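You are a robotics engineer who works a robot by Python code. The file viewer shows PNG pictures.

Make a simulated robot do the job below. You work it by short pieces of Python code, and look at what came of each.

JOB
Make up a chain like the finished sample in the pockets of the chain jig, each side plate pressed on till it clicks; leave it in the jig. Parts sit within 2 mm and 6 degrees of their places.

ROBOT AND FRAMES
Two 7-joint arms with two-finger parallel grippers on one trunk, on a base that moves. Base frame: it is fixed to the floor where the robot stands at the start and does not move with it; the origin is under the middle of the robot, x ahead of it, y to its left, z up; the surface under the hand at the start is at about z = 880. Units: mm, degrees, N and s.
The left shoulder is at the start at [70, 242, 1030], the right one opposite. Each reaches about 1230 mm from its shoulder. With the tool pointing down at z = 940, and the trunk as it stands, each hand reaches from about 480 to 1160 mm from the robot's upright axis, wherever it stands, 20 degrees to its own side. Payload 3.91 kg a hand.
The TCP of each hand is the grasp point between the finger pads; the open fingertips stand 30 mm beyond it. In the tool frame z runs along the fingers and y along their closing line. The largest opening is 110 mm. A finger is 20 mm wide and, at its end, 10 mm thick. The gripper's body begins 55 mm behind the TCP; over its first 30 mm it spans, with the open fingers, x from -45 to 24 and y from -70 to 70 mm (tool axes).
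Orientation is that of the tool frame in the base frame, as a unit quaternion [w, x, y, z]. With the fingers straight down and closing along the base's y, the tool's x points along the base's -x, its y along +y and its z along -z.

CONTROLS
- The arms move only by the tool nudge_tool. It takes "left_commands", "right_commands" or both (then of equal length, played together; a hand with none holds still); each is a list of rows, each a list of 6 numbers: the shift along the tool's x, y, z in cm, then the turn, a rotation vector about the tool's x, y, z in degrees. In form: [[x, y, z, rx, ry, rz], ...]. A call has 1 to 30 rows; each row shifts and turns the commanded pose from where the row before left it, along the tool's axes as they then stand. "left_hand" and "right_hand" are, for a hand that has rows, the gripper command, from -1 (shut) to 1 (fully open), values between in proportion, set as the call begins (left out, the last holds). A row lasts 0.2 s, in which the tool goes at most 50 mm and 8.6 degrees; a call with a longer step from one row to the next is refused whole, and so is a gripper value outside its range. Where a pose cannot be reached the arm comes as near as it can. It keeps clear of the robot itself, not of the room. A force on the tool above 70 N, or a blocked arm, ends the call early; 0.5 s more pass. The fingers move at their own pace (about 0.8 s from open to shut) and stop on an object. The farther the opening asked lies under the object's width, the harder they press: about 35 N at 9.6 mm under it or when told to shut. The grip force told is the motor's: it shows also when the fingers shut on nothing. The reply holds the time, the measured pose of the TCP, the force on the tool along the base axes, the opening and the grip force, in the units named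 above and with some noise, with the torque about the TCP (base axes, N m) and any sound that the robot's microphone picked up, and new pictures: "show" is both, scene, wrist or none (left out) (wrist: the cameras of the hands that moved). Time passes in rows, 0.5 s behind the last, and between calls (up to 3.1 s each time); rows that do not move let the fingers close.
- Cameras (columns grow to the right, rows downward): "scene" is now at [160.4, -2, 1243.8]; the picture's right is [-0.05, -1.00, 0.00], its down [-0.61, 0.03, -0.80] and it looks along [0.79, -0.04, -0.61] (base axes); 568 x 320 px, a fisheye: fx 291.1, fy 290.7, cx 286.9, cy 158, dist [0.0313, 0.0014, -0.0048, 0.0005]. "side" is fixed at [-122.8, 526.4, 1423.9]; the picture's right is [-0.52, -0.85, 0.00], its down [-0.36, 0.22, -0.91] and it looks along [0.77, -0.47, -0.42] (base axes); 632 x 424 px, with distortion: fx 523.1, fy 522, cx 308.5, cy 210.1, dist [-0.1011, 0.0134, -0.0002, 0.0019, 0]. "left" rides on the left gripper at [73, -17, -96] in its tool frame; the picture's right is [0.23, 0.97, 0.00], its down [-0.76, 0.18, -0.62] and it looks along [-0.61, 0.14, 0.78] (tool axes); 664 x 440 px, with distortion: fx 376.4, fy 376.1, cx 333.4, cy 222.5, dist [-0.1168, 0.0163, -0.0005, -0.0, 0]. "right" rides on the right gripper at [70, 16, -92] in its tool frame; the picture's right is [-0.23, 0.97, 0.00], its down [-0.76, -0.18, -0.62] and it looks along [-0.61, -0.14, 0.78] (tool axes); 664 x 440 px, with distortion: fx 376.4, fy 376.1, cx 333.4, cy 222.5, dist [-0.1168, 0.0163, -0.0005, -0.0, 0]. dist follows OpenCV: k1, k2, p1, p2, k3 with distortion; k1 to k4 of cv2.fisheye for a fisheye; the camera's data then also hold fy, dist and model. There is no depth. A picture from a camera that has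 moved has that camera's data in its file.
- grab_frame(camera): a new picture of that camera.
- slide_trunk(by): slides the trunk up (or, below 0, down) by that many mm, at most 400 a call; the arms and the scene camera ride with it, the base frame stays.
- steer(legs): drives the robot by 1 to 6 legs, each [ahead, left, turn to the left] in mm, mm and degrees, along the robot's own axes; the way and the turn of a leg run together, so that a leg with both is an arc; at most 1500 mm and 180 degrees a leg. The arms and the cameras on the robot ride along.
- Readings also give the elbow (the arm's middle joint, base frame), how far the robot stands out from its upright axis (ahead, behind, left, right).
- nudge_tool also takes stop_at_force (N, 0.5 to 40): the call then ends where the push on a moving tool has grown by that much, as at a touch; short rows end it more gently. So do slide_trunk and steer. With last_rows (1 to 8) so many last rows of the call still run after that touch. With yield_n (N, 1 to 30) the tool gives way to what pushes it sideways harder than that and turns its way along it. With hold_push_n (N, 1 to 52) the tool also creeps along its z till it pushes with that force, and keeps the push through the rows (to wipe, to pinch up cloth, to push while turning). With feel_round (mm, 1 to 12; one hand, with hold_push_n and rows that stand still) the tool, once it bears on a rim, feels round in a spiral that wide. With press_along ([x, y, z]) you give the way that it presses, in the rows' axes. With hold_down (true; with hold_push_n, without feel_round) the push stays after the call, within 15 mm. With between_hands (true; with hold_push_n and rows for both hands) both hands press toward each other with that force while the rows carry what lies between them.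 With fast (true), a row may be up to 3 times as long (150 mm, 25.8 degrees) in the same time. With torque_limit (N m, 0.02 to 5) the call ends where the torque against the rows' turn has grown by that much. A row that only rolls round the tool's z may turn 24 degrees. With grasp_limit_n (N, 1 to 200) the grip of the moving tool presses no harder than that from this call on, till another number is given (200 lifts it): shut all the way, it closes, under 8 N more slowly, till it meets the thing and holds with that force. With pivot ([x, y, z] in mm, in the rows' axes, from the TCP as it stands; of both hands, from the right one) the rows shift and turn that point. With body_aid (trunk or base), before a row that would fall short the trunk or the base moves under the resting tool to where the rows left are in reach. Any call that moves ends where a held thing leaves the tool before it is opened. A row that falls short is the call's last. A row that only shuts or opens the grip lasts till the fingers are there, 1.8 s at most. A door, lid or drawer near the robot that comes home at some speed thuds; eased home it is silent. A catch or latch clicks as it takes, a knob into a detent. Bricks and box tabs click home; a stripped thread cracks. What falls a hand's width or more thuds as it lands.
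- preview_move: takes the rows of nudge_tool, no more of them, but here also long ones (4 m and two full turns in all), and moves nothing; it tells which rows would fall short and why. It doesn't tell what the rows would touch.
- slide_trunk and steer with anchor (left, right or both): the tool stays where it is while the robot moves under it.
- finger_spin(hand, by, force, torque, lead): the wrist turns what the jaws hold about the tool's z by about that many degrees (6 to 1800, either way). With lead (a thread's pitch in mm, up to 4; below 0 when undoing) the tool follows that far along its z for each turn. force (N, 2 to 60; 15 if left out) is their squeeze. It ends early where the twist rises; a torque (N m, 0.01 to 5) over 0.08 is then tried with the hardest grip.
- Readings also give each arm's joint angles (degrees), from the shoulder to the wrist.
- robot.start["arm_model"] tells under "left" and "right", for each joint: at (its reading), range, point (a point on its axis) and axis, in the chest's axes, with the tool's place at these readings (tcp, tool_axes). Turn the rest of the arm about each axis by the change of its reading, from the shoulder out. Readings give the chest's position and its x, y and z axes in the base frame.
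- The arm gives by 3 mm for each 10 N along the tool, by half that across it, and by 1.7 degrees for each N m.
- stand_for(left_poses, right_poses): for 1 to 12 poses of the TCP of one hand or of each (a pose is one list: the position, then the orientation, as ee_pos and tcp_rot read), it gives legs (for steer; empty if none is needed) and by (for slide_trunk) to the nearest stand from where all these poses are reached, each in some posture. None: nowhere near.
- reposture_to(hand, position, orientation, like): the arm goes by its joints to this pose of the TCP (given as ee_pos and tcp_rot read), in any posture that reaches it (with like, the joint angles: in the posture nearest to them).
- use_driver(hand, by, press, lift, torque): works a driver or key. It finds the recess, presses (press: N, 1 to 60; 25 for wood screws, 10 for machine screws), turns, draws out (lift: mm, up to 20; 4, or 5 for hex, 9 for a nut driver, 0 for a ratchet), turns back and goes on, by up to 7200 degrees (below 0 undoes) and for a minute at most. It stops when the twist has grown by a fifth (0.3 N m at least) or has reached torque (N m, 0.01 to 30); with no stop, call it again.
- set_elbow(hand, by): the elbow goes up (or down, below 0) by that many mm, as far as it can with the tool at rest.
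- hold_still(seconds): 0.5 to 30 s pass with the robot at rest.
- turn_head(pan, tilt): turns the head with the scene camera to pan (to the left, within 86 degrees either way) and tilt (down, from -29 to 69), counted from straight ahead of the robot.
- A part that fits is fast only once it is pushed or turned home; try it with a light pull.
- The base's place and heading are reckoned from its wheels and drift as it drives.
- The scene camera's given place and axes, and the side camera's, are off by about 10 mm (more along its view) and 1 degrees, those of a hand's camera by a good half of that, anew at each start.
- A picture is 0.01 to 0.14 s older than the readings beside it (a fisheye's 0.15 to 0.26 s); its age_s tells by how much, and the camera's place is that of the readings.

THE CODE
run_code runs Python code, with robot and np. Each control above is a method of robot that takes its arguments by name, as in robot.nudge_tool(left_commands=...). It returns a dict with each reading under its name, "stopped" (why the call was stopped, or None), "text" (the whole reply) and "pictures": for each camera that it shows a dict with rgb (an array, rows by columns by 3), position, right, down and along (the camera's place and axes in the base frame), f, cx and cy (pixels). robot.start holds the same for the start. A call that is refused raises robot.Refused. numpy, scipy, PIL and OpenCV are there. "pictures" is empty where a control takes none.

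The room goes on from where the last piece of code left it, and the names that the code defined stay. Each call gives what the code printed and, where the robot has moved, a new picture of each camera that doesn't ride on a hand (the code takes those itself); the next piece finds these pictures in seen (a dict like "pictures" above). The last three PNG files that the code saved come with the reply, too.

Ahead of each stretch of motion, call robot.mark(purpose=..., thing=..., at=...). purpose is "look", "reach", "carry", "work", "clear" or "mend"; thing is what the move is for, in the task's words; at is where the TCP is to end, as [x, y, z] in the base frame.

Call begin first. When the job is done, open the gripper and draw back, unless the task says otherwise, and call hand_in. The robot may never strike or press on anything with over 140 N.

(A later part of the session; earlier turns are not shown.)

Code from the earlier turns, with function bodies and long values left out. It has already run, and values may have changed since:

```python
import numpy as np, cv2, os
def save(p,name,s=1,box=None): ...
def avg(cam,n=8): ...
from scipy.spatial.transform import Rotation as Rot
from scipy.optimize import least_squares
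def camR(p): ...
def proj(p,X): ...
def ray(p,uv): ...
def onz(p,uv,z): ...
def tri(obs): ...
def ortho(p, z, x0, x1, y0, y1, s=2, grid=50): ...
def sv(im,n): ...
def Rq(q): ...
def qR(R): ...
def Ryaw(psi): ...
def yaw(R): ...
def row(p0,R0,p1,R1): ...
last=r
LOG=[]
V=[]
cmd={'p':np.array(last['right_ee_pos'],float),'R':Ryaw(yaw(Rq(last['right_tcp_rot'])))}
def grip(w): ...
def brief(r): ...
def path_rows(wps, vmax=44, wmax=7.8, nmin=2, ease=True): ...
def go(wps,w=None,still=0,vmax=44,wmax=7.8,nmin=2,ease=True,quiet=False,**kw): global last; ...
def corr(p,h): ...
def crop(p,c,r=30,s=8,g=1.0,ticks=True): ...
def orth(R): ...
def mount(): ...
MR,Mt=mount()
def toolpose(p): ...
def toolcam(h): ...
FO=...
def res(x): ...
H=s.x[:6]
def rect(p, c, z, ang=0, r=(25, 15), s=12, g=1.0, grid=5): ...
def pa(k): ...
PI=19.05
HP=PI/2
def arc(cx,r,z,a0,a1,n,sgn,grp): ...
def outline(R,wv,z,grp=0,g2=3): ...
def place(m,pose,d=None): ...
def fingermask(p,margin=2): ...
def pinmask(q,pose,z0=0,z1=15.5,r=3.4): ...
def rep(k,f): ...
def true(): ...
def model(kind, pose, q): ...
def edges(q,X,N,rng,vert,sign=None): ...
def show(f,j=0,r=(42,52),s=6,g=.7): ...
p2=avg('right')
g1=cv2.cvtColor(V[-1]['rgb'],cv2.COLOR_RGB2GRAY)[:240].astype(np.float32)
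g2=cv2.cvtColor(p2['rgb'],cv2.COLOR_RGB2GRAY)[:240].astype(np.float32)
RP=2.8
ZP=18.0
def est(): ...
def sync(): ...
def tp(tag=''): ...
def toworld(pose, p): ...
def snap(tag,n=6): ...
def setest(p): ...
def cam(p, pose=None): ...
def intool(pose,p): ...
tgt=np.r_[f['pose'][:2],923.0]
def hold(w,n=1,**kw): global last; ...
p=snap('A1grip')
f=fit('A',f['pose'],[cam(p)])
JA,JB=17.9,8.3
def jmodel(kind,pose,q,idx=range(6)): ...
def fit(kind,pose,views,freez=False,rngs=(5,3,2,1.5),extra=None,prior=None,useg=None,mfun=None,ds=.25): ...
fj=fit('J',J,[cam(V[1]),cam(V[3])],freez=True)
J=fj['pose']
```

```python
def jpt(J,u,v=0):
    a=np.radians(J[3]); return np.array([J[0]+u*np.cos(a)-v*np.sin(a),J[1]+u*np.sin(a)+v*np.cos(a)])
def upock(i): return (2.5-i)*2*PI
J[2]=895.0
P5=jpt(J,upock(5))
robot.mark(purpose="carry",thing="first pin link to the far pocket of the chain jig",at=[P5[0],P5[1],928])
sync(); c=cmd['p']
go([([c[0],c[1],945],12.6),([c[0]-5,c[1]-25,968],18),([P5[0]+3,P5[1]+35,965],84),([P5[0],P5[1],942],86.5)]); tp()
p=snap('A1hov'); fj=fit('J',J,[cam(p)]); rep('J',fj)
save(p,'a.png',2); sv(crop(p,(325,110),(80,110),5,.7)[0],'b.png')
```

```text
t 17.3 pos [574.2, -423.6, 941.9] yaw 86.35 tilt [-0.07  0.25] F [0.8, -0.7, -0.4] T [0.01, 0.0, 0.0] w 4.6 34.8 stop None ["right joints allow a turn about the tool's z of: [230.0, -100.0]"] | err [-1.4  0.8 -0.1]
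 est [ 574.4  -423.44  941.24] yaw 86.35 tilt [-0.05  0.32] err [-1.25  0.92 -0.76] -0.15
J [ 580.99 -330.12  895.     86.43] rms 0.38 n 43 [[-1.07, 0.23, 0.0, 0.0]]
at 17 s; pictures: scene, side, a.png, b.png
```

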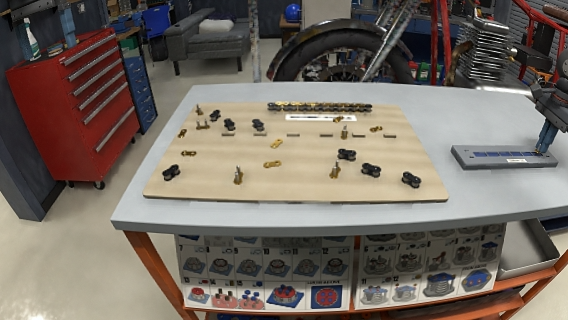

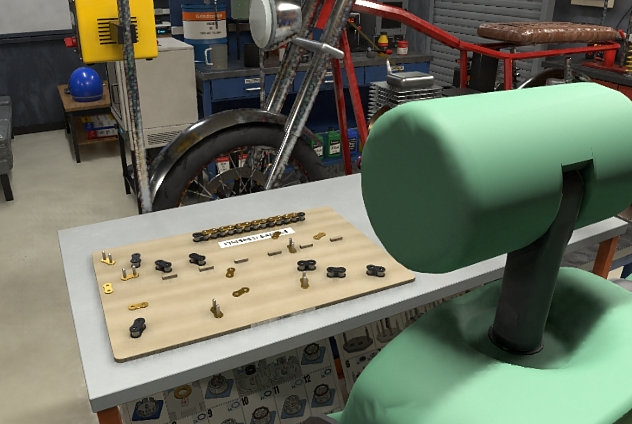

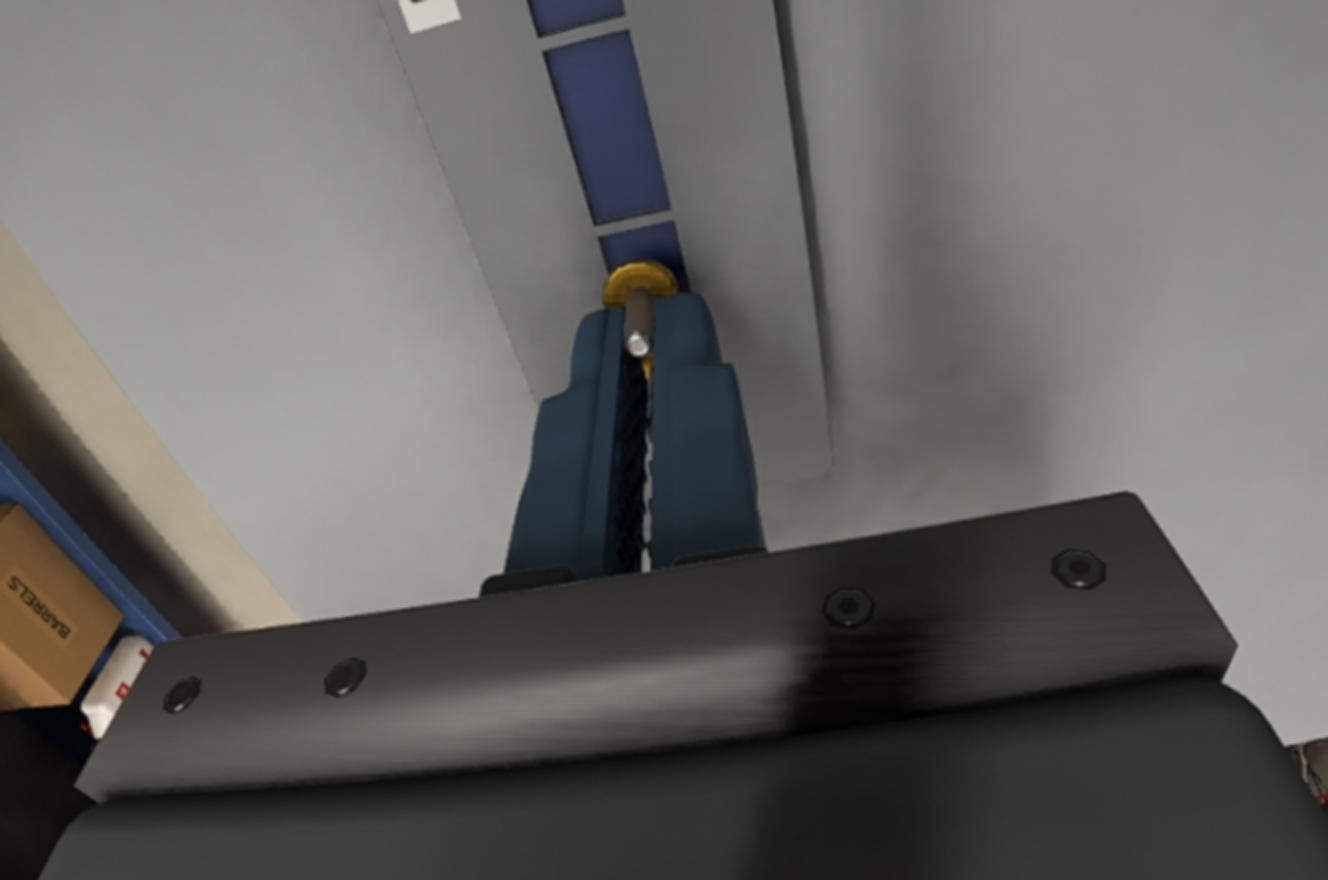

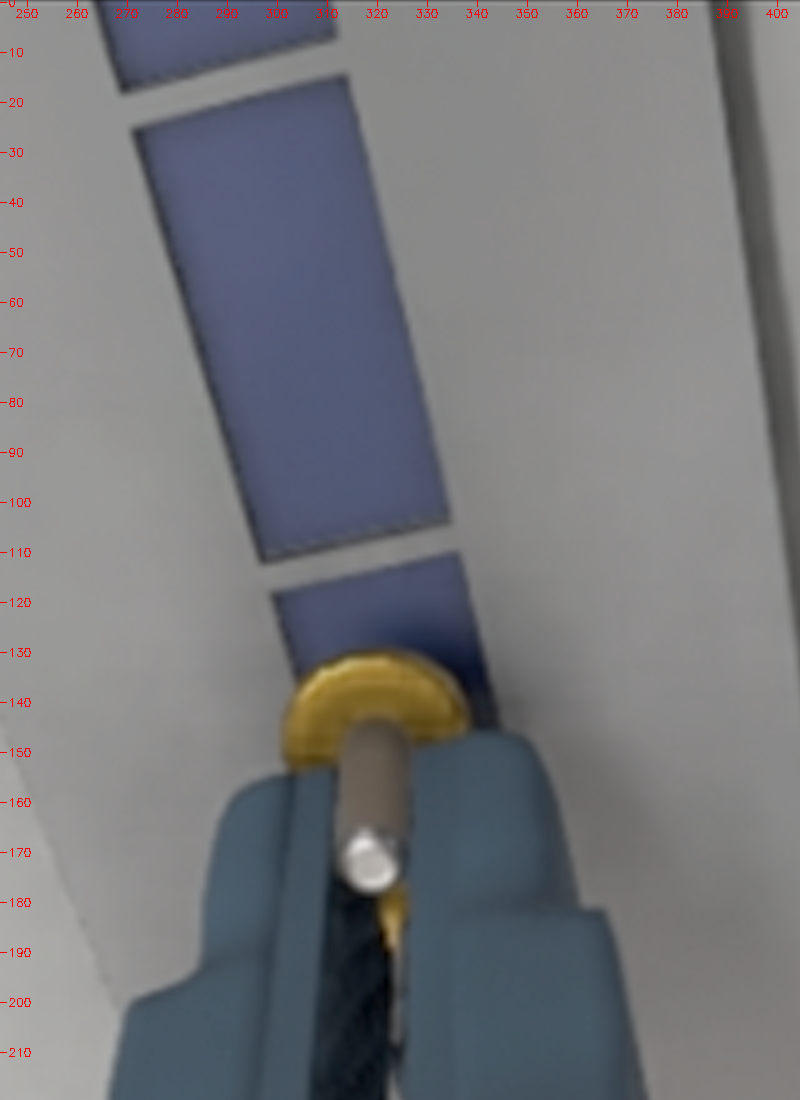

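```python
HF=(np.zeros(3),Ryaw(0))
def hcam(p): return cam(p,HF)     # hand frame: x = tool x, y = -tool y, z up
def polymask(q,X,d=3):
    m=np.zeros((440,664),np.uint8); cv2.fillConvexPoly(m,cv2.convexHull(np.round(proj(q,X)).astype(np.int32)),1); return cv2.dilate(m,np.ones((2*d+1,)*2,np.uint8))
def heldmask(p,hp,R=8.2,dz=(0,-2.2)):
    X=np.vstack([place(np.array(outline(R,R,z)),hp)[0] for z in dz]); return polymask(hcam(p),X)
hp=np.array([-.33,.26,-33.6,0.])
hm=heldmask(p,hp); ex=lambda q,X,m,ui: hm[ui[:,1],ui[:,0]]==0
JA,JB=17.65,8.35
fj=fit('J',[581,-330,895,86.45],[cam(p)],extra=ex,ds=1); rep('J',fj)
fj2=fit('J',fj['pose'],[cam(p)],extra=ex,freez=True,ds=1,rngs=(2,1.5)); rep('Jz',fj2)
q=fj2['views'][0]; ok,e,n,w,m=fj2['ob'][0]; X,_=place(m,fj2['pose'],fj2['D'][0]); rr=np.sum((proj(q,X)-e)*n,1)
print([(round(a[0],1),round(a[1],1),round(b,2)) for a,b in zip(m[ok],rr[ok])])
TP=1.9
def heldA(kind,pose,q):
    o=[list(v)+[0] for v in arc(HP,7.9,-TP,-75,75,21,1,0)]
    o+=[list(v)+[0] for v in arc(HP,RP,ZP,110,250,9,1,2)]
    return np.array(o)
def fitarc(p,hp,R=7.9,z=-TP,a=(-80,80),cx=HP,rng=3):
    q=hcam(p); m=np.array([list(v)+[0] for v in arc(cx,R,z,a[0],a[1],31,1,0)]); pose=hp.copy(); fm=fingermask(p,1); d=0
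    for r_ in (rng,2,1.5):
        X,N=place(m,pose,[d,0,0,0]); ui=np.round(proj(q,X)).astype(int); ok=fm[ui[:,1],ui[:,0]]==0
        e,n,st=edges(q,X,N,r_,m[:,6]); ok&=st>2
        s=least_squares(lambda x:np.r_[np.sum((proj(q,place(m[ok],[x[0],x[1],pose[2],pose[3]],[x[2],0,0,0])[0])-e[ok])*n[ok],1),x[2]*3],np.r_[pose[:2],d],loss='soft_l1',f_scale=.3)
        pose[:2]=s.x[:2]; d=s.x[2]
    return dict(pose=pose,D=np.array([[d,0,0,0]]),ob=[(ok,e,n,st,m)],views=[q],rms=float(np.sqrt(np.mean(s.fun**2))),n=int(ok.sum()))
fa=fitarc(p,hp); rep('held',fa); fb=fitarc(V[-2],hp); rep('held0',fb)
sv(np.hstack([show(fa,0,(35,35),9),show(fb,0,(35,35),9)]),'a.png')
for ff in (fj,fj2):
    Jf=ff['pose']; print(intool(np.r_[jpt(Jf,upock(5)),Jf[2],Jf[3]],p))
```

```text
J [ 580.98 -330.14  895.     86.44] rms 0.32 n 41 [[-0.83, 0.18, 0.0, 0.0]]
Jz [ 580.97 -330.62  894.94   86.41] rms 0.23 n 47 [[-0.37, 0.18, 0.0, 0.0]]
[(np.float64(-34.6), np.float64(8.4), np.float64(-0.11)), (np.float64(-31.4), np.float64(8.4), np.float64(0.08)), (np.float64(-28.4), np.float64(8.4), np.float64(-0.07)), (np.float64(-36.7), np.float64(-6.3), np.float64(-0.51)), (np.float64(-36.7), np.float64(-4.2), np.float64(0.1)), (np.float64(-36.7), np.float64(-2.1), np.float64(0.17)), (np.float64(-36.7), np.float64(0.0), np.float64(0.78)), (np.float64(-36.7), np.float64(2.1), np.float64(-0.93)), (np.float64(-36.7), np.float64(4.2), np.float64(-0.9)), (np.float64(-36.7), np.float64(6.3), np.float64(0.64)), (np.float64(-34.6), np.float64(-8.4), np.float64(0.03)), (np.float64(-31.4), np.float64(-8.4), np.float64(-0.01)), (np.float64(-69.6), np.float64(8.4), np.float64(0.02)), (np.float64(-66.4), np.float64(8.4), np.float64(0.07)), (np.float64(-63.4), np.float64(8.4), np.float64(-0.02)), (np.float64(-60.3), np.float64(8.4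), np.float64(0.07)), (np.float64(-57.2), np.float64(8.4), np.float64(0.11)), (np.float64(-54.0), np.float64(8.4), np.float64(-0.03)), (np.float64(-51.0), np.float64(8.4), np.float64(-0.0)), (np.float64(-47.9), np.float64(8.4), np.float64(0.02)), (np.float64(-44.8), np.float64(8.4), np.float64(-0.08)), (np.float64(-41.7), np.float64(8.4), np.float64(-0.06)), (np.float64(-74.8), np.float64(-6.3), np.float64(0.27)), (np.float64(-74.8), np.float64(-4.2), np.float64(-0.12)), (np.float64(-74.8), np.float64(-2.1), np.float64(0.08)), (np.float64(-74.8), np.float64(0.0), np.float64(0.02)), (np.float64(-74.8), np.float64(2.1), np.float64(0.01)), (np.float64(-74.8), np.float64(4.2), np.float64(0.26)), (np.float64(-74.8), np.float64(6.3), np.float64(-0.59)), (np.float64(-69.6), np.float64(-8.4), np.float64(-0.01)), (np.float64(-66.4), np.float64(-8.4), np.float64(-0.08)), (np.float64(-63.4), np.float64(-8.4), np.float64(-0.05)), (np.float64(-60.3), np.float64(-8.4), np.float64(-0.08)), (np.float64(-57.2), np.float64(-8.4), np.float64(-0.04)), (np.float64(-54.0), np.float64(-8.4), np.float64(-0.19)), (np.float64(-51.0), np.float64(-8.4), np.float64(0.18)), (np.float64(-47.9), np.float64(-8.4), np.float64(0.07)), (np.float64(-44.8), np.float64(-8.4), np.float64(-0.01)), (np.float64(-41.7), np.float64(-8.4), np.float64(-0.08)), (np.float64(-77.6), np.float64(-4.2), np.float64(0.17)), (np.float64(-77.6), np.float64(-2.1), np.float64(-0.26)), (np.float64(-77.6), np.float64(0.0), np.float64(-0.25)), (np.float64(-77.6), np.float64(2.1), np.float64(1.16)), (np.float64(-89.0), np.float64(-8.4), np.float64(-0.1)), (np.float64(-86.0), np.float64(-8.4), np.float64(0.29)), (np.float64(-82.8), np.float64(-8.4), np.float64(0.11)), (np.float64(-79.8), np.float64(-8.4), np.float64(0.04))]
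held [ -1.49   0.09 -33.6    0.  ] rms 0.71 n 31 [[0.6, 0.0, 0.0, 0.0]]
held0 [  0.35   0.3  -33.6    0.  ] rms 0.72 n 31 [[-0.82, 0.0, 0.0, 0.0]]
(array([-1.97017892,  0.83893104, 46.23085293]), np.float64(-0.0884501127085855))
(array([-2.45770059,  0.80502023, 46.28928924]), np.float64(-0.05905903163034054))
at 17 s; pictures: a.png
```

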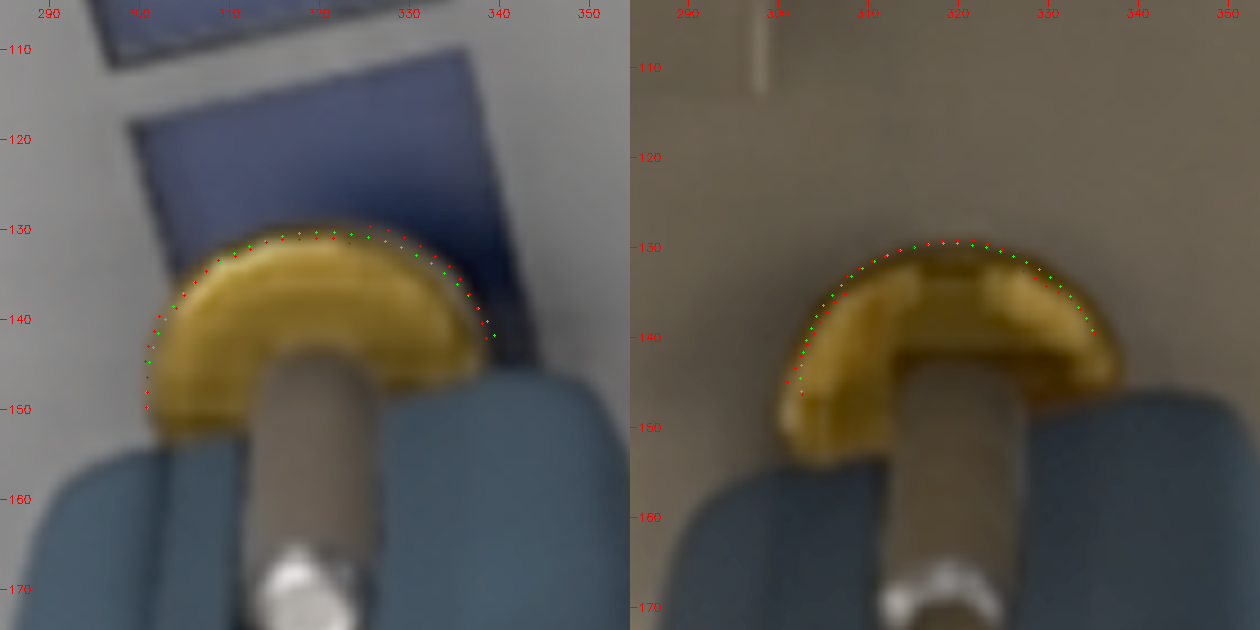

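```python
uv=np.array([(268.8,18.2),(312.4,7.2),(271,25.2),(313.8,14.2),(296.6,112.2),(334.8,104),(298.8,118),(336.4,109.8)])
q=cam(p)
for z in (895,892):
    X=onz(q,uv,z); a=np.radians(86.45); L=(X[:,:2]-J[:2])@np.array([[np.cos(a),-np.sin(a)],[np.sin(a),np.cos(a)]]); print(z,L.round(2).tolist())
sv(np.vstack([rect(q,jpt(J,-62),895,86.45,(50,14),13),rect(cam(V[3]),jpt(J,76),895,86.45,(50,14),13),rect(cam(V[1]),jpt(J,76),895,86.45,(50,14),13)]),'a.png')
```

```text
895 [[-33.43, 8.89], [-33.54, -8.06], [-36.03, 8.84], [-36.04, -7.96], [-72.1, 8.92], [-72.23, -7.84], [-74.86, 8.71], [-74.89, -7.94]]
892 [[-33.77, 9.44], [-33.89, -7.83], [-36.43, 9.4], [-36.43, -7.72], [-73.19, 9.48], [-73.32, -7.61], [-76.0, 9.27], [-76.04, -7.71]]
at 17 s; pictures: a.png
```

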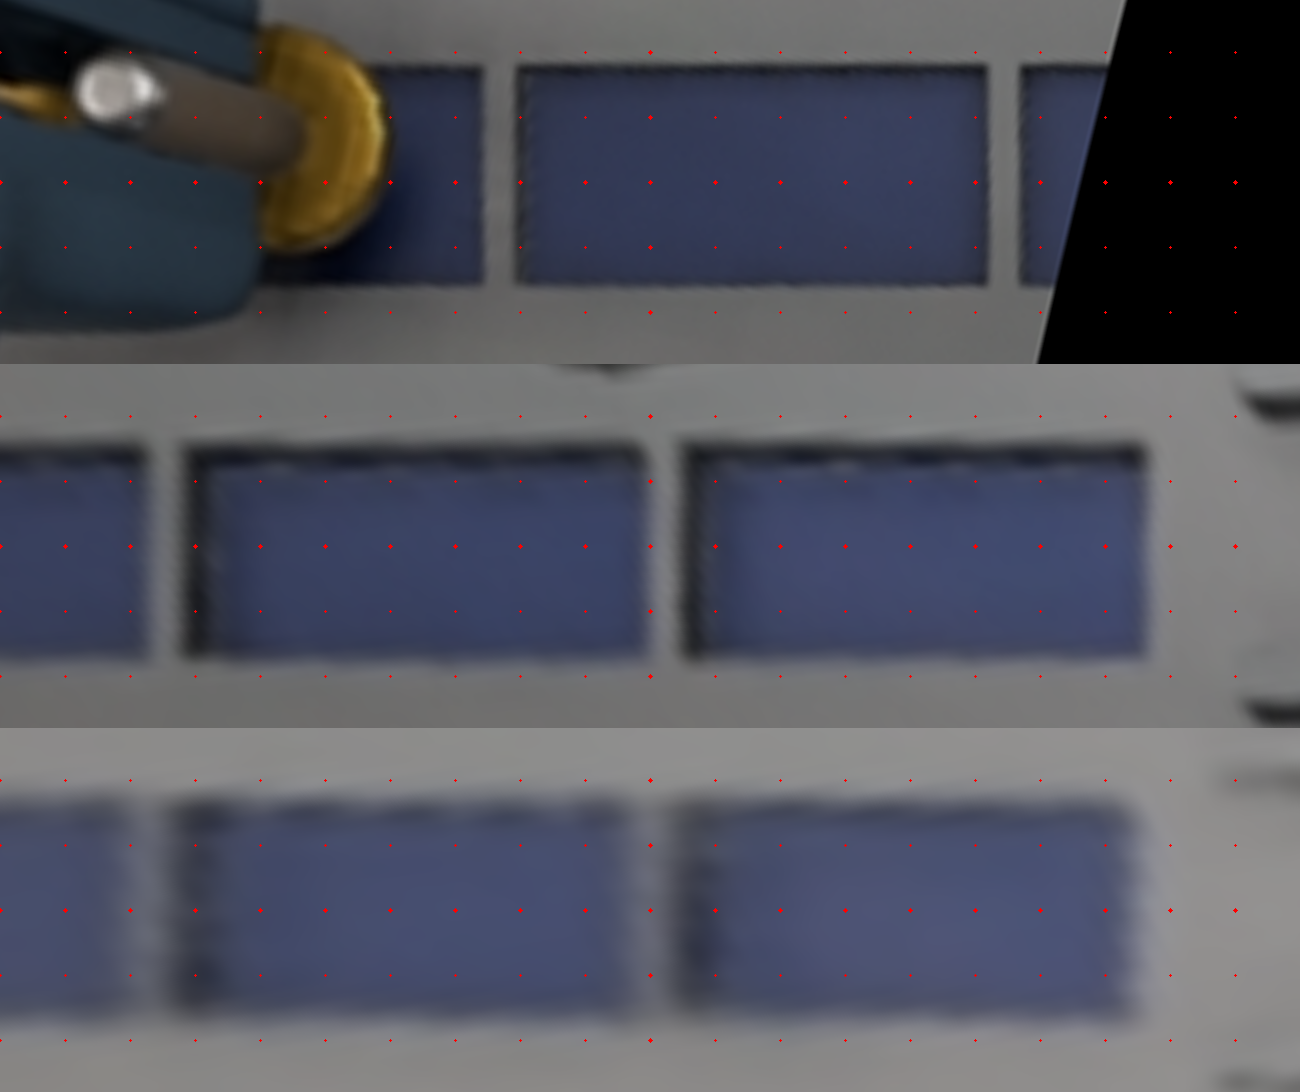

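```python
OBJ={}
for k in ['A1','A2','A3','B1','B2','B3','C1']:
    c,an=pa(k); OBJ[k]=np.array([c[0],c[1],{'A':889.3,'B':900.8,'C':889.1}[k[0]],an])
OBJ['J']=np.array([581.7,-325.9,897.5,86.45])
JA,JB=17.8,8.25
VO={1:['A1','A2','B1','B2','C1','J'],2:['A1','A3','B1','B2','B3','C1'],3:['A1','A2','A3','B2','B3','C1','J'],4:['A1','A2','A3','B2','B3','J'],5:['A1','A2','B3'],7:['J']}
EX={7:ex}
def vpose(p,d): 
    t,R=p['est']; return t+d[:3],Rot.from_rotvec(np.radians(d[3:])).as_matrix()@R
def camh(p,h,pose):
    t,R=pose; q=dict(p); q['position']=t+R@Mt; q['right'],q['down'],q['along']=MR@R.T; return corr(q,h)
from scipy.sparse import lil_matrix
def BA(VO,OBJ,H,DV=None,rngs=(4,2.5,1.5),verbose=True):
    ks=sorted({k for v in VO.values() for k in v}); vs=sorted(VO); kinds=sorted({k[0] for k in ks})
    prs=[(i,k) for i in vs for k in VO[i]]
    zk={c:np.mean([OBJ[k][2] for k in ks if k[0]==c]) for c in kinds}
    x=np.r_[H,9.7,1.0,[zk[c] for c in kinds],np.concatenate([OBJ[k][[0,1,3]] for k in ks]),np.concatenate([(DV or {}).get(i,np.zeros(6)) for i in vs]),np.zeros(4*len(prs))]
    o1=8+len(kinds); o2=o1+3*len(ks); o3=o2+6*len(vs)
    def ob(x,k): j=o1+3*ks.index(k); return np.array([x[j],x[j+1],x[8+kinds.index(k[0])],x[j+2]])
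    def cams(x): return {i:camh(V[i],x[:6],vpose(V[i],x[o2+6*n:o2+6*n+6])) for n,i in enumerate(vs)}
    for rng in rngs:
        cs=cams(x); E=[fit(k[0],ob(x,k),[cs[i]],rngs=(rng,1.5) if rng>2 else (rng,),extra=EX.get(i),prior=.5)['ob'][0] for i,k in prs]
        def rs(x):
            cs=cams(x); out=[]
            for n,((i,k),(ok,e,nn,w,m)) in enumerate(zip(prs,E)):
                X,_=place(m[ok],ob(x,k),x[o3+4*n:o3+4*n+4]); out.append(np.sum((proj(cs[i],X)-e[ok])*nn[ok],1)*w[ok]/.6)
            q=toolcam(x[:6]); out.append(np.concatenate([proj(q,[sx*x[6],sy*(w/2+x[7]),30])-uv for sx,sy,w,uv in FO])/.5)
            out.append(x[:3]/10); out.append(x[3:6]/.6); out.append((x[o2:o3].reshape(-1,6)/[.4,.4,.4,.06,.06,.06]).ravel()); out.append(x[o3:]/.15)
            return np.concatenate(out)
        s=least_squares(rs,x,loss='soft_l1',f_scale=1.,max_nfev=12,x_scale='jac'); x=s.x
    C=np.sqrt(np.diag(np.linalg.inv(s.jac.T@s.jac)))
    if verbose:
        print('H',x[:8].round(2),'+-',C[:8].round(2),'cam at',toolcam(x[:6])['position'].round(2)); print(dict(zip(kinds,x[8:o1].round(2))),C[8:o1].round(2))
        for k in ks: print(k,ob(x,k).round(2))
        for n,i in enumerate(vs): print(i,V[i]['tag'],x[o2+6*n:o2+6*n+6].round(2),'cam-tcp',(toolpose(V[i])[0]-V[i]['tcp']).round(2))
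        j=0
        for n,((i,k),e) in enumerate(zip(prs,E)):
            m=e[0].sum(); print((i,k,int(m),round(float(np.sqrt(np.mean((s.fun[j:j+m]*.6)**2))),2) if m else 0,x[o3+4*n:o3+4*n+4].round(2).tolist()),end=' '); j+=m
        print()
    return x[:6],{k:ob(x,k) for k in ks},{i:x[o2+6*n:o2+6*n+6] for n,i in enumerate(vs)}
import time; t0=time.time()
H2,OB2,DV=BA(VO,OBJ,H); print(time.time()-t0)
```

```text
H [ 3.34e+00  9.30e-01 -1.74e+01  1.00e-02 -2.50e-01  5.00e-02  9.58e+00
  9.30e-01] +- [0.19 0.22 0.5  0.06 0.06 0.06 0.13 0.15] cam at [  79.03   21.19 -107.36]
{'A': np.float64(890.71), 'B': np.float64(902.22), 'C': np.float64(889.69), 'J': np.float64(896.9)} [0.58 0.58 0.63 0.64]
A1 [646.82 -62.86 890.71  12.45]
A2 [692.15  62.72 890.71 -16.07]
A3 [567.05 107.54 890.71 -25.88]
B1 [525.42 -26.88 902.22  38.39]
B2 [559.92  41.44 902.22  57.88]
B3 [610.59  76.31 902.22  67.56]
C1 [711.68 -18.15 889.69 -69.63]
J [ 581.79 -326.34  896.9    86.29]
1 w1 [-0.05 -0.09 -1.23  0.03 -0.02  0.07] cam-tcp [ 0.    0.22 -0.5 ]
2 w2 [-0.26  0.76 -0.74  0.01  0.05 -0.05] cam-tcp [-0.91  0.22  0.3 ]
3 w3 [ 0.06  0.37  0.55 -0.03  0.05  0.  ] cam-tcp [-0.12 -0.89  0.22]
4 A1hover [ 0.61 -0.06  0.45 -0.   -0.04  0.01] cam-tcp [-1.36 -0.1   0.26]
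5 A1down [-0.15 -0.43  0.56  0.01 -0.01 -0.05] cam-tcp [0.44 0.53 1.66]
7 A1hov [ 0.02 -0.21 -0.26 -0.   -0.    0.  ] cam-tcp [ 0.4   0.32 -1.32]
(1, 'A1', 72, 0.36, [-0.03, -0.03, 0.5, -0.32]) (1, 'A2', 86, 0.32, [0.11, 0.17, 0.33, -0.0]) (1, 'B1', 91, 0.51, [-0.42, 0.18, -0.0, 0.06]) (1, 'B2', 87, 0.19, [-0.19, 0.26, 0.0, 0.12]) (1, 'C1', 75, 0.2, [-0.08, 0.1, 0.0, 0.09]) (1, 'J', 132, 0.14, [-0.35, 0.1, -0.0, -0.0]) (2, 'A1', 78, 0.28, [-0.18, 0.02, 0.53, -0.02]) (2, 'A3', 89, 0.22, [-0.39, -0.06, 0.23, -0.12]) (2, 'B1', 87, 0.25, [-0.4, 0.3, -0.0, 0.1]) (2, 'B2', 85, 0.29, [-0.31, 0.14, -0.0, -0.01]) (2, 'B3', 70, 0.21, [-0.11, 0.16, -0.0, 0.06]) (2, 'C1', 82, 0.42, [0.0, -0.0, -0.0, -0.0]) (3, 'A1', 84, 0.26, [-0.21, -0.07, 0.24, -0.03]) (3, 'A2', 77, 0.27, [-0.42, 0.03, 0.16, -0.13]) (3, 'A3', 65, 0.28, [-0.02, -0.0, 0.35, 0.06]) (3, 'B2', 83, 0.27, [-0.37, 0.14, 0.0, -0.07]) (3, 'B3', 83, 0.31, [-0.38, 0.1, 0.0, -0.05]) (3, 'C1', 66, 0.2, [-0.06, 0.05, 0.0, 0.03]) (3, 'J', 119, 0.1, [-0.08, 0.01, -0.0, -0.0]) (4, 'A1', 75, 0.35, [-0.08, 0.01, -0.02, -0.05]) (4, 'A2', 76, 0.34, [-0.06, 0.07, 0.09, -0.14]) (4, 'A3', 64, 0.26, [-0.13, -0.02, 0.24, 0.01]) (4, 'B2', 82, 0.26, [-0.39, -0.01, 0.0, -0.02]) (4, 'B3', 84, 0.31, [-0.3, 0.14, 0.0, 0.01]) (4, 'J', 53, 0.1, [-0.08, -0.02, -0.0, 0.0]) (5, 'A1', 65, 0.44, [-0.21, -0.1, 0.02, -0.08]) (5, 'A2', 11, 0.23, [0.04, 0.01, 0.0, -0.0]) (5, 'B3', 84, 0.31, [-0.24, 0.16, -0.0, 0.03]) (7, 'J', 58, 0.13, [0.09, 0.12, 0.0, 0.0]) 
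36.77615690231323
at 17 s; pictures: none, as the robot has not moved
```

```python
H=H2.copy(); OBJ.update(OB2); J=OBJ['J'].copy(); JA,JB=17.85,8.35
def w2h(pose,p):
    X,a=intool(pose,p); return np.array([X[0],-X[1],-X[2],-a])
def gridfit(kind,pose,q,extra=None,span=3,step=.5,mfun=None,spanv=None):
    # coarse search of the shift that puts most edge strength under the model
    im=cv2.GaussianBlur(np.sqrt(q['rgb'].astype(np.float32)*255),(0,0),.8); gx=cv2.Sobel(im,cv2.CV_32F,1,0)/8; gy=cv2.Sobel(im,cv2.CV_32F,0,1)/8
    m=(mfun or (jmodel if kind=='J' else model))(kind,pose,q); X,N=place(m,pose); uv=proj(q,X); ui=np.clip(np.round(uv).astype(int),0,[663,439]); fm=fingermask(q)
    vd=q['position']-X; vd/=np.linalg.norm(vd,axis=1,keepdims=True); face=np.sum(vd*N,1); g=m[:,5]
    ok=(uv[:,0]>8)&(uv[:,0]<655)&(uv[:,1]>8)&(uv[:,1]<431)&(fm[ui[:,1],ui[:,0]]==0)&(-vd@q['along']>.6)
    if kind!='J': ok&=(face<.13)|((g==1)&(kind=='B'))
    if extra is not None: ok&=extra(q,X,m,ui)
    T=np.cross([0,0,1.],N); T[m[:,6]>0]=[0,0,1]; t=proj(q,X+.05*T)-uv; t/=np.linalg.norm(t,axis=1,keepdims=True); n=np.c_[t[:,1],-t[:,0]]; n*=np.sign(np.sum(n*(proj(q,X+.05*N)-uv),1))[:,None]
    X,n=X[ok],n[ok]; d=np.arange(-span,span+.01,step); DD=np.array([(a,b,0) for a in d for b in d])
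    U=proj(q,X[None]+DD[:,None]).astype(np.float32)
    G=cv2.remap(gx,U[...,0],U[...,1],1)*n[None,:,0:1]+cv2.remap(gy,U[...,0],U[...,1],1)*n[None,:,1:2]
    sc=np.minimum(np.maximum(G.sum(2),0) if kind=='J' else np.linalg.norm(G,axis=2),14).mean(1)
    o=np.array(pose,float); o[:3]+=DD[np.argmax(sc)]; return o
def locJ(p,ex,idx=range(6),J0=None):
    q=cam(p); mf=lambda k,po,q: jmodel(k,po,q,idx)
    j0=gridfit('J',J if J0 is None else J0,q,ex,2.5,.4,mfun=mf)
    f=fit('J',j0,[q],extra=ex,rngs=(2.5,2),mfun=mf)
    f2=fit('J',f['pose'],[q],extra=ex,rngs=(2.5,1.5,1.5),freez=True,mfun=mf)
    return f,f2
def aim(p,target,hp,dz):
    # TCP pose that puts the held part (hp, hand frame) on target (x,y,z,yaw), dz above it
    ps=target[3]-hp[3]; a=np.radians(ps); c,s=np.cos(a),np.sin(a)
    return np.array([target[0]-(c*hp[0]-s*hp[1]),target[1]-(s*hp[0]+c*hp[1]),target[2]-hp[2]+dz]),ps
p5=V[5]; f=fit('A',OBJ['A1'],[cam(p5,vpose(p5,DV[5]))]); pp=dict(p5); pp['est']=vpose(p5,DV[5]); hp=w2h(f['pose'],pp); print('hp',hp.round(2)); hp[3]=0
f,f2=locJ(p,ex); rep('J',f); rep('Jz',f2); Jf=f2['pose']
tg=np.r_[jpt(Jf,upock(5)),Jf[2],Jf[3]]; print(w2h(tg,p))
pos,ps=aim(p,tg,hp,2+2.0); print(pos,ps)
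sync(); go([(pos,ps)],vmax=5); tp()
p=snap('A1low'); f,f2=locJ(p,ex); rep('J',f); rep('Jz',f2); Jf=f2['pose']
tg=np.r_[jpt(Jf,upock(5)),Jf[2],Jf[3]]; print(w2h(tg,p),hp)
sv(crop(p,(320,100),(60,70),8,.7)[0],'a.png')
```

```text
hp [ 1.000e-02  2.000e-01 -3.278e+01  3.500e-01]
J [ 581.79 -326.18  896.9    86.23] rms 0.15 n 58 [[0.05, 0.04, 0.0, 0.0]]
Jz [ 581.85 -326.09  897.34   86.24] rms 0.12 n 58 [[0.05, 0.02, 0.0, 0.0]]
[  2.13621287  -1.1060863  -43.9153645   -0.11791637]
[ 575.79648653 -421.15796529  934.12204844] 86.23539384395514
t 18.4 pos [574.5, -422.0, 934.6] yaw 86.27 tilt [ 0.56 -0.1 ] F [-0.3, -0.2, -0.4] T [-0.02, 0.01, -0.02] w 4.6 34.8 stop None ["right joints allow a turn about the tool's z of: [230.0, -100.0]"] | err [-1.3 -0.8  0.5]
 est [ 574.62 -422.    934.77] yaw 86.32 tilt [ 0.49 -0.11] err [-1.18 -0.84  0.64] 0.09
J [ 581.8  -326.78  896.9    86.22] rms 0.27 n 56 [[0.05, 0.07, 0.0, 0.0]]
Jz [ 581.95 -326.55  897.9    86.22] rms 0.11 n 55 [[0.05, 0.02, 0.0, 0.0]]
[  0.52595381  -0.70742088 -36.87106703  -0.10021315] [ 1.09355757e-02  1.97266269e-01 -3.27845374e+01  0.00000000e+00]
at 18 s; pictures: scene, side, a.png
```

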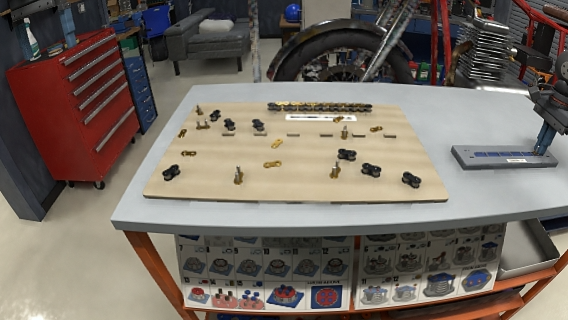

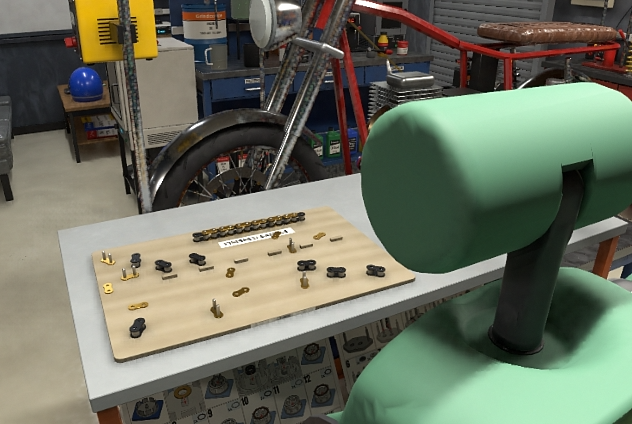

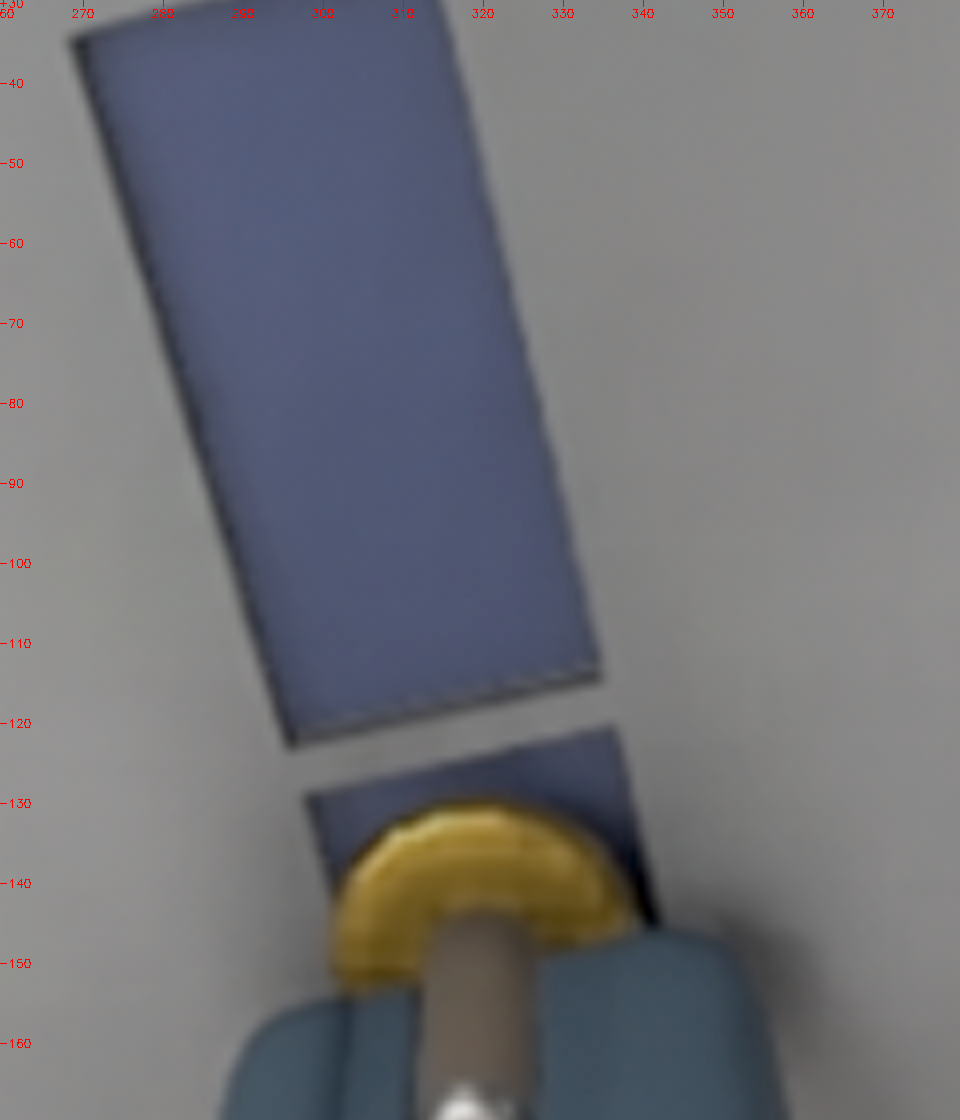

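```python
def step(d,n=1,still=0,w=None,**kw):
    # d in the hand frame: x,y,z(up),yaw
    global last
    d=np.array(d,float); d=np.r_[d,np.zeros(4-len(d))]
    rw=[float(v) for v in (d[0]/10/n,-d[1]/10/n,-d[2]/10/n,0,0,-d[3]/n)]
    if w is not None: kw['right_hand']=grip(w)
    sync(); cmd['p']=cmd['p']+cmd['R']@np.array([d[0],-d[1],-d[2]])
    r=robot.nudge_tool(right_commands=[rw]*n+[[0]*6]*still,**kw); last=r; LOG.append(r); brief(r); return r
def lookpocket(i,tag,idx=range(6)):
    p=snap(tag); f,f2=locJ(p,ex,idx); rep('Jz',f2); Jf=f2['pose']
    tg=w2h(np.r_[jpt(Jf,upock(i)),Jf[2],Jf[3]],p); print('pocket - held',(tg-hp).round(2)); return p,tg-hp,f2
step([.52,-.9,-1.0])
p,e,f2=lookpocket(5,'A1low2')
sv(crop(p,(320,130),(45,40),10,.7)[0],'a.png')
```

```text
t 18.9 pos [575.2, -419.5, 933.5] yaw 86.27 tilt [ 0.32 -0.17] F [-0.2, 0.6, 0.1] T [0.02, -0.03, 0.0] w 4.6 34.8 stop None ["right joints allow a turn about the tool's z of: [230.0, -100.0]"] | err [-0.4  2.  -0.3]
Jz [ 581.92 -326.02  896.73   86.19] rms 0.11 n 51 [[0.05, 0.02, 0.0, 0.0]]
pocket - held [-0.6   0.15 -3.06 -0.1 ]
at 19 s; pictures: scene, side, a.png
```

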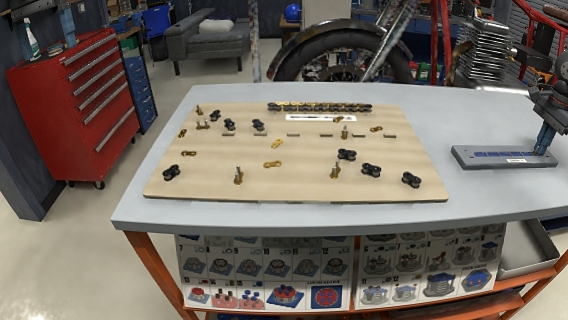

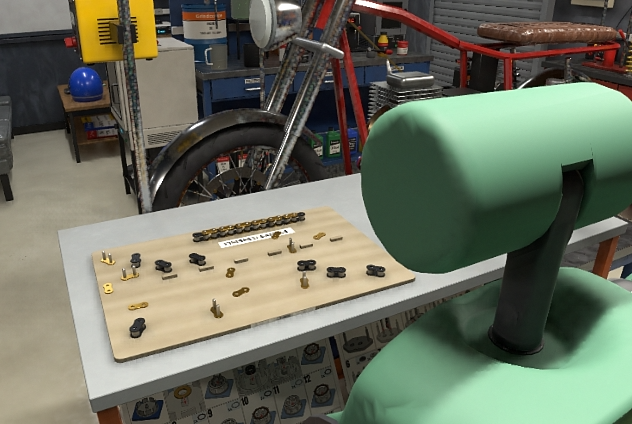

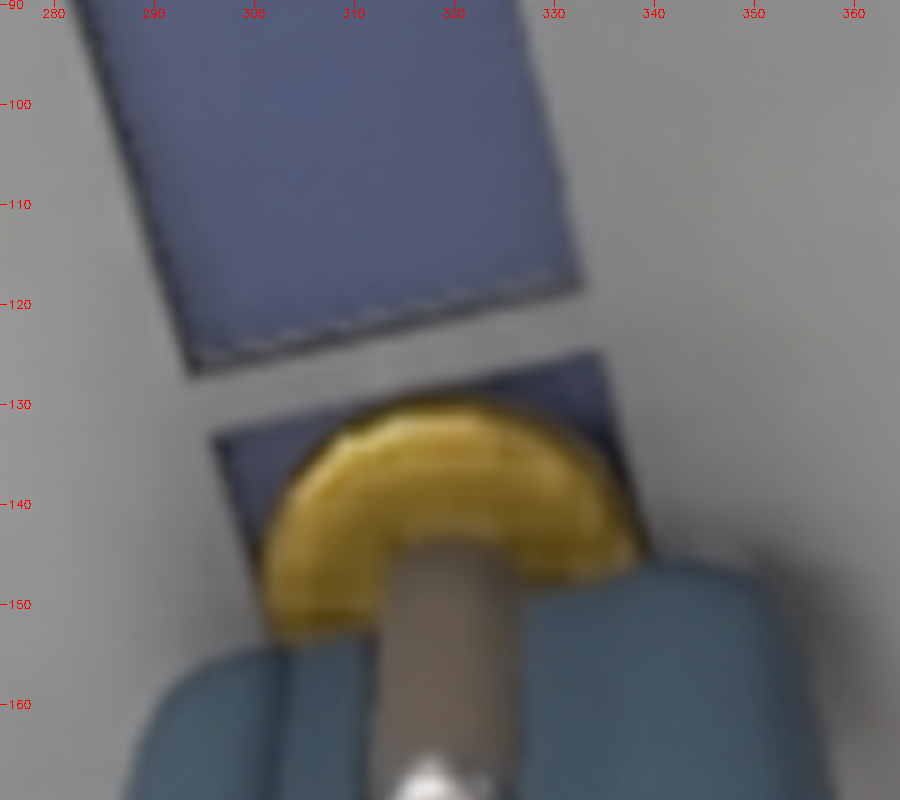

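```python
def rows_h(ds):
    return [[float(v) for v in (d[0]/10,-d[1]/10,-d[2]/10,0,0,-(d[3] if len(d)>3 else 0))] for d in ds]
def steps(ds,w=None,**kw):
    global last
    if w is not None: kw['right_hand']=grip(w)
    sync(); d=np.sum([np.array(x[:3],float) for x in ds],0); cmd['p']=cmd['p']+cmd['R']@np.array([d[0],-d[1],-d[2]])
    r=robot.nudge_tool(right_commands=rows_h(ds),**kw); last=r; LOG.append(r); brief(r); return r
steps([(-.5,.1,-.3),(0,0,-.7)]+[(0,0,-1)]*4,stop_at_force=4)
p,e,f2=lookpocket(5,'A1in')
sv(crop(p,(320,130),(45,40),10,.7)[0],'a.png')
```

```text
t 20.8 pos [575.4, -420.8, 929.3] yaw 86.27 tilt [ 0.56 -0.1 ] F [0.1, 0.2, 0.3] T [-0.02, -0.01, 0.01] w 4.6 34.7 stop stopped in row 6 (right hand): the force on the tool changed by as much as was asked; the commanded pose now lies on the row's line, as far along as the tool got ["right joints allow a turn about the tool's z of: [230.0, -100.0]", "stopped in row 6 (right hand): the force on the tool changed by as much as was asked; the commanded pose now lies on the row's line, as far along as the tool got"] | err [-0.2  0.1  1.7]
Jz [ 581.84 -325.98  896.94   86.27] rms 0.09 n 48 [[0.06, 0.02, 0.0, 0.0]]
pocket - held [ 0.17  0.06  0.04 -0.07]
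at 21 s; pictures: scene, side, a.png
```

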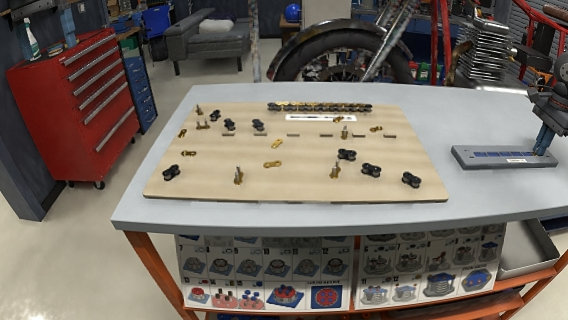

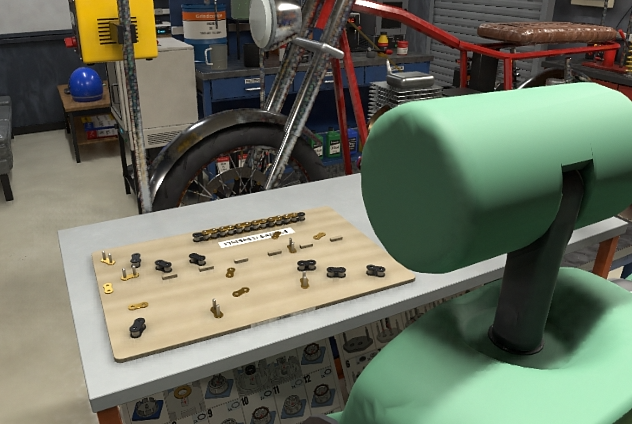

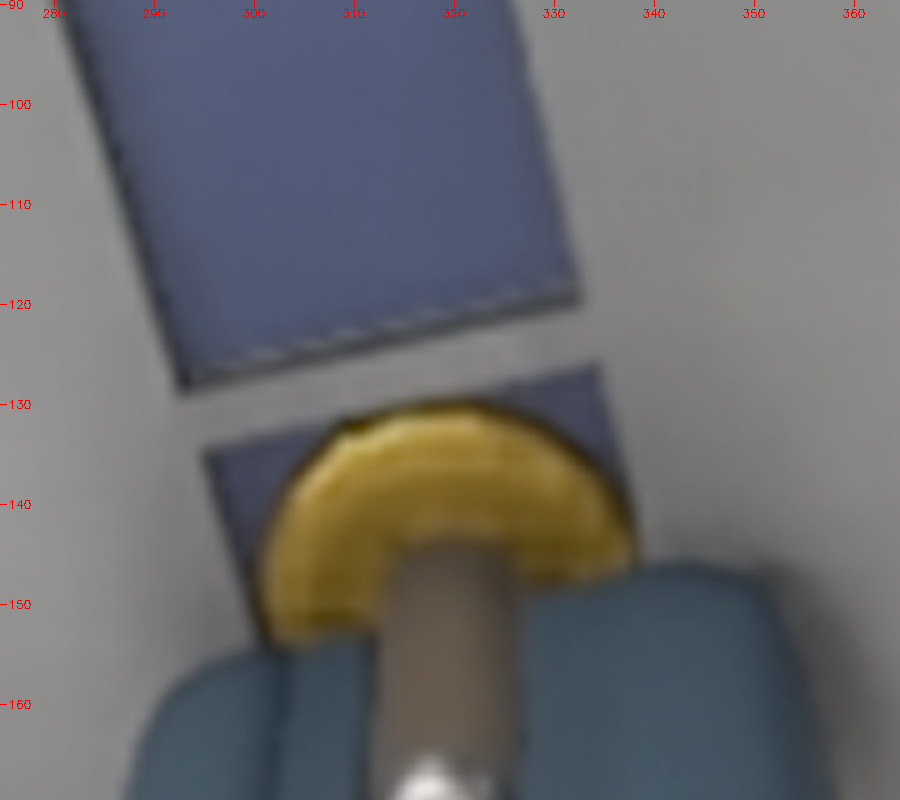

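```python
def release(w,wps,**kw):
    # open in place, then go on in the same call
    global last
    sync(); rows,pp,R=path_rows(wps,**kw)
    r=robot.nudge_tool(right_commands=[[0]*6]+rows,right_hand=grip(w)); last=r; LOG.append(r); cmd['p'],cmd['R']=pp.copy(),R; brief(r); return r
robot.mark(purpose="clear",thing="first pin link in its pocket",at=[578,-405,962])
hold(15)
sync(); c=cmd['p'].copy()
go([([c[0],c[1],950],86.3),([c[0]+3,c[1]+12,964],88)],vmax=22); tp()
p=snap('A1left'); 
sv(crop(p,(320,120),(100,110),5,.7)[0],'a.png')
sv(np.vstack([rect(cam(V[3]),(695,62),893,0,(40,60),6),rect(cam(V[4]),(695,62),893,0,(40,60),6)]),'b.png')
```

```text
t 21.3 pos [575.1, -422.7, 929.9] yaw 86.27 tilt [0.41 0.07] F [-0.2, -0.7, 0.0] T [-0.01, -0.01, 0.0] w 14.5 0.1 stop None ["right joints allow a turn about the tool's z of: [230.0, -100.0]"] | err [-0.5 -1.8  2.3]
t 22.6 pos [578.1, -409.9, 964.6] yaw 88.06 tilt [-0.24 -0.08] F [0.4, 0.0, 1.1] T [0.0, -0.01, 0.01] w 14.5 0.1 stop None ["right joints allow a turn about the tool's z of: [230.0, -100.0]"] | err [-0.3  0.7  0.6]
 est [ 578.74 -410.53  963.97] yaw 87.99 tilt [-0.23 -0.14] err [ 0.32  0.08 -0.03] -0.01
at 23 s; pictures: scene, side, a.png, b.png
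```

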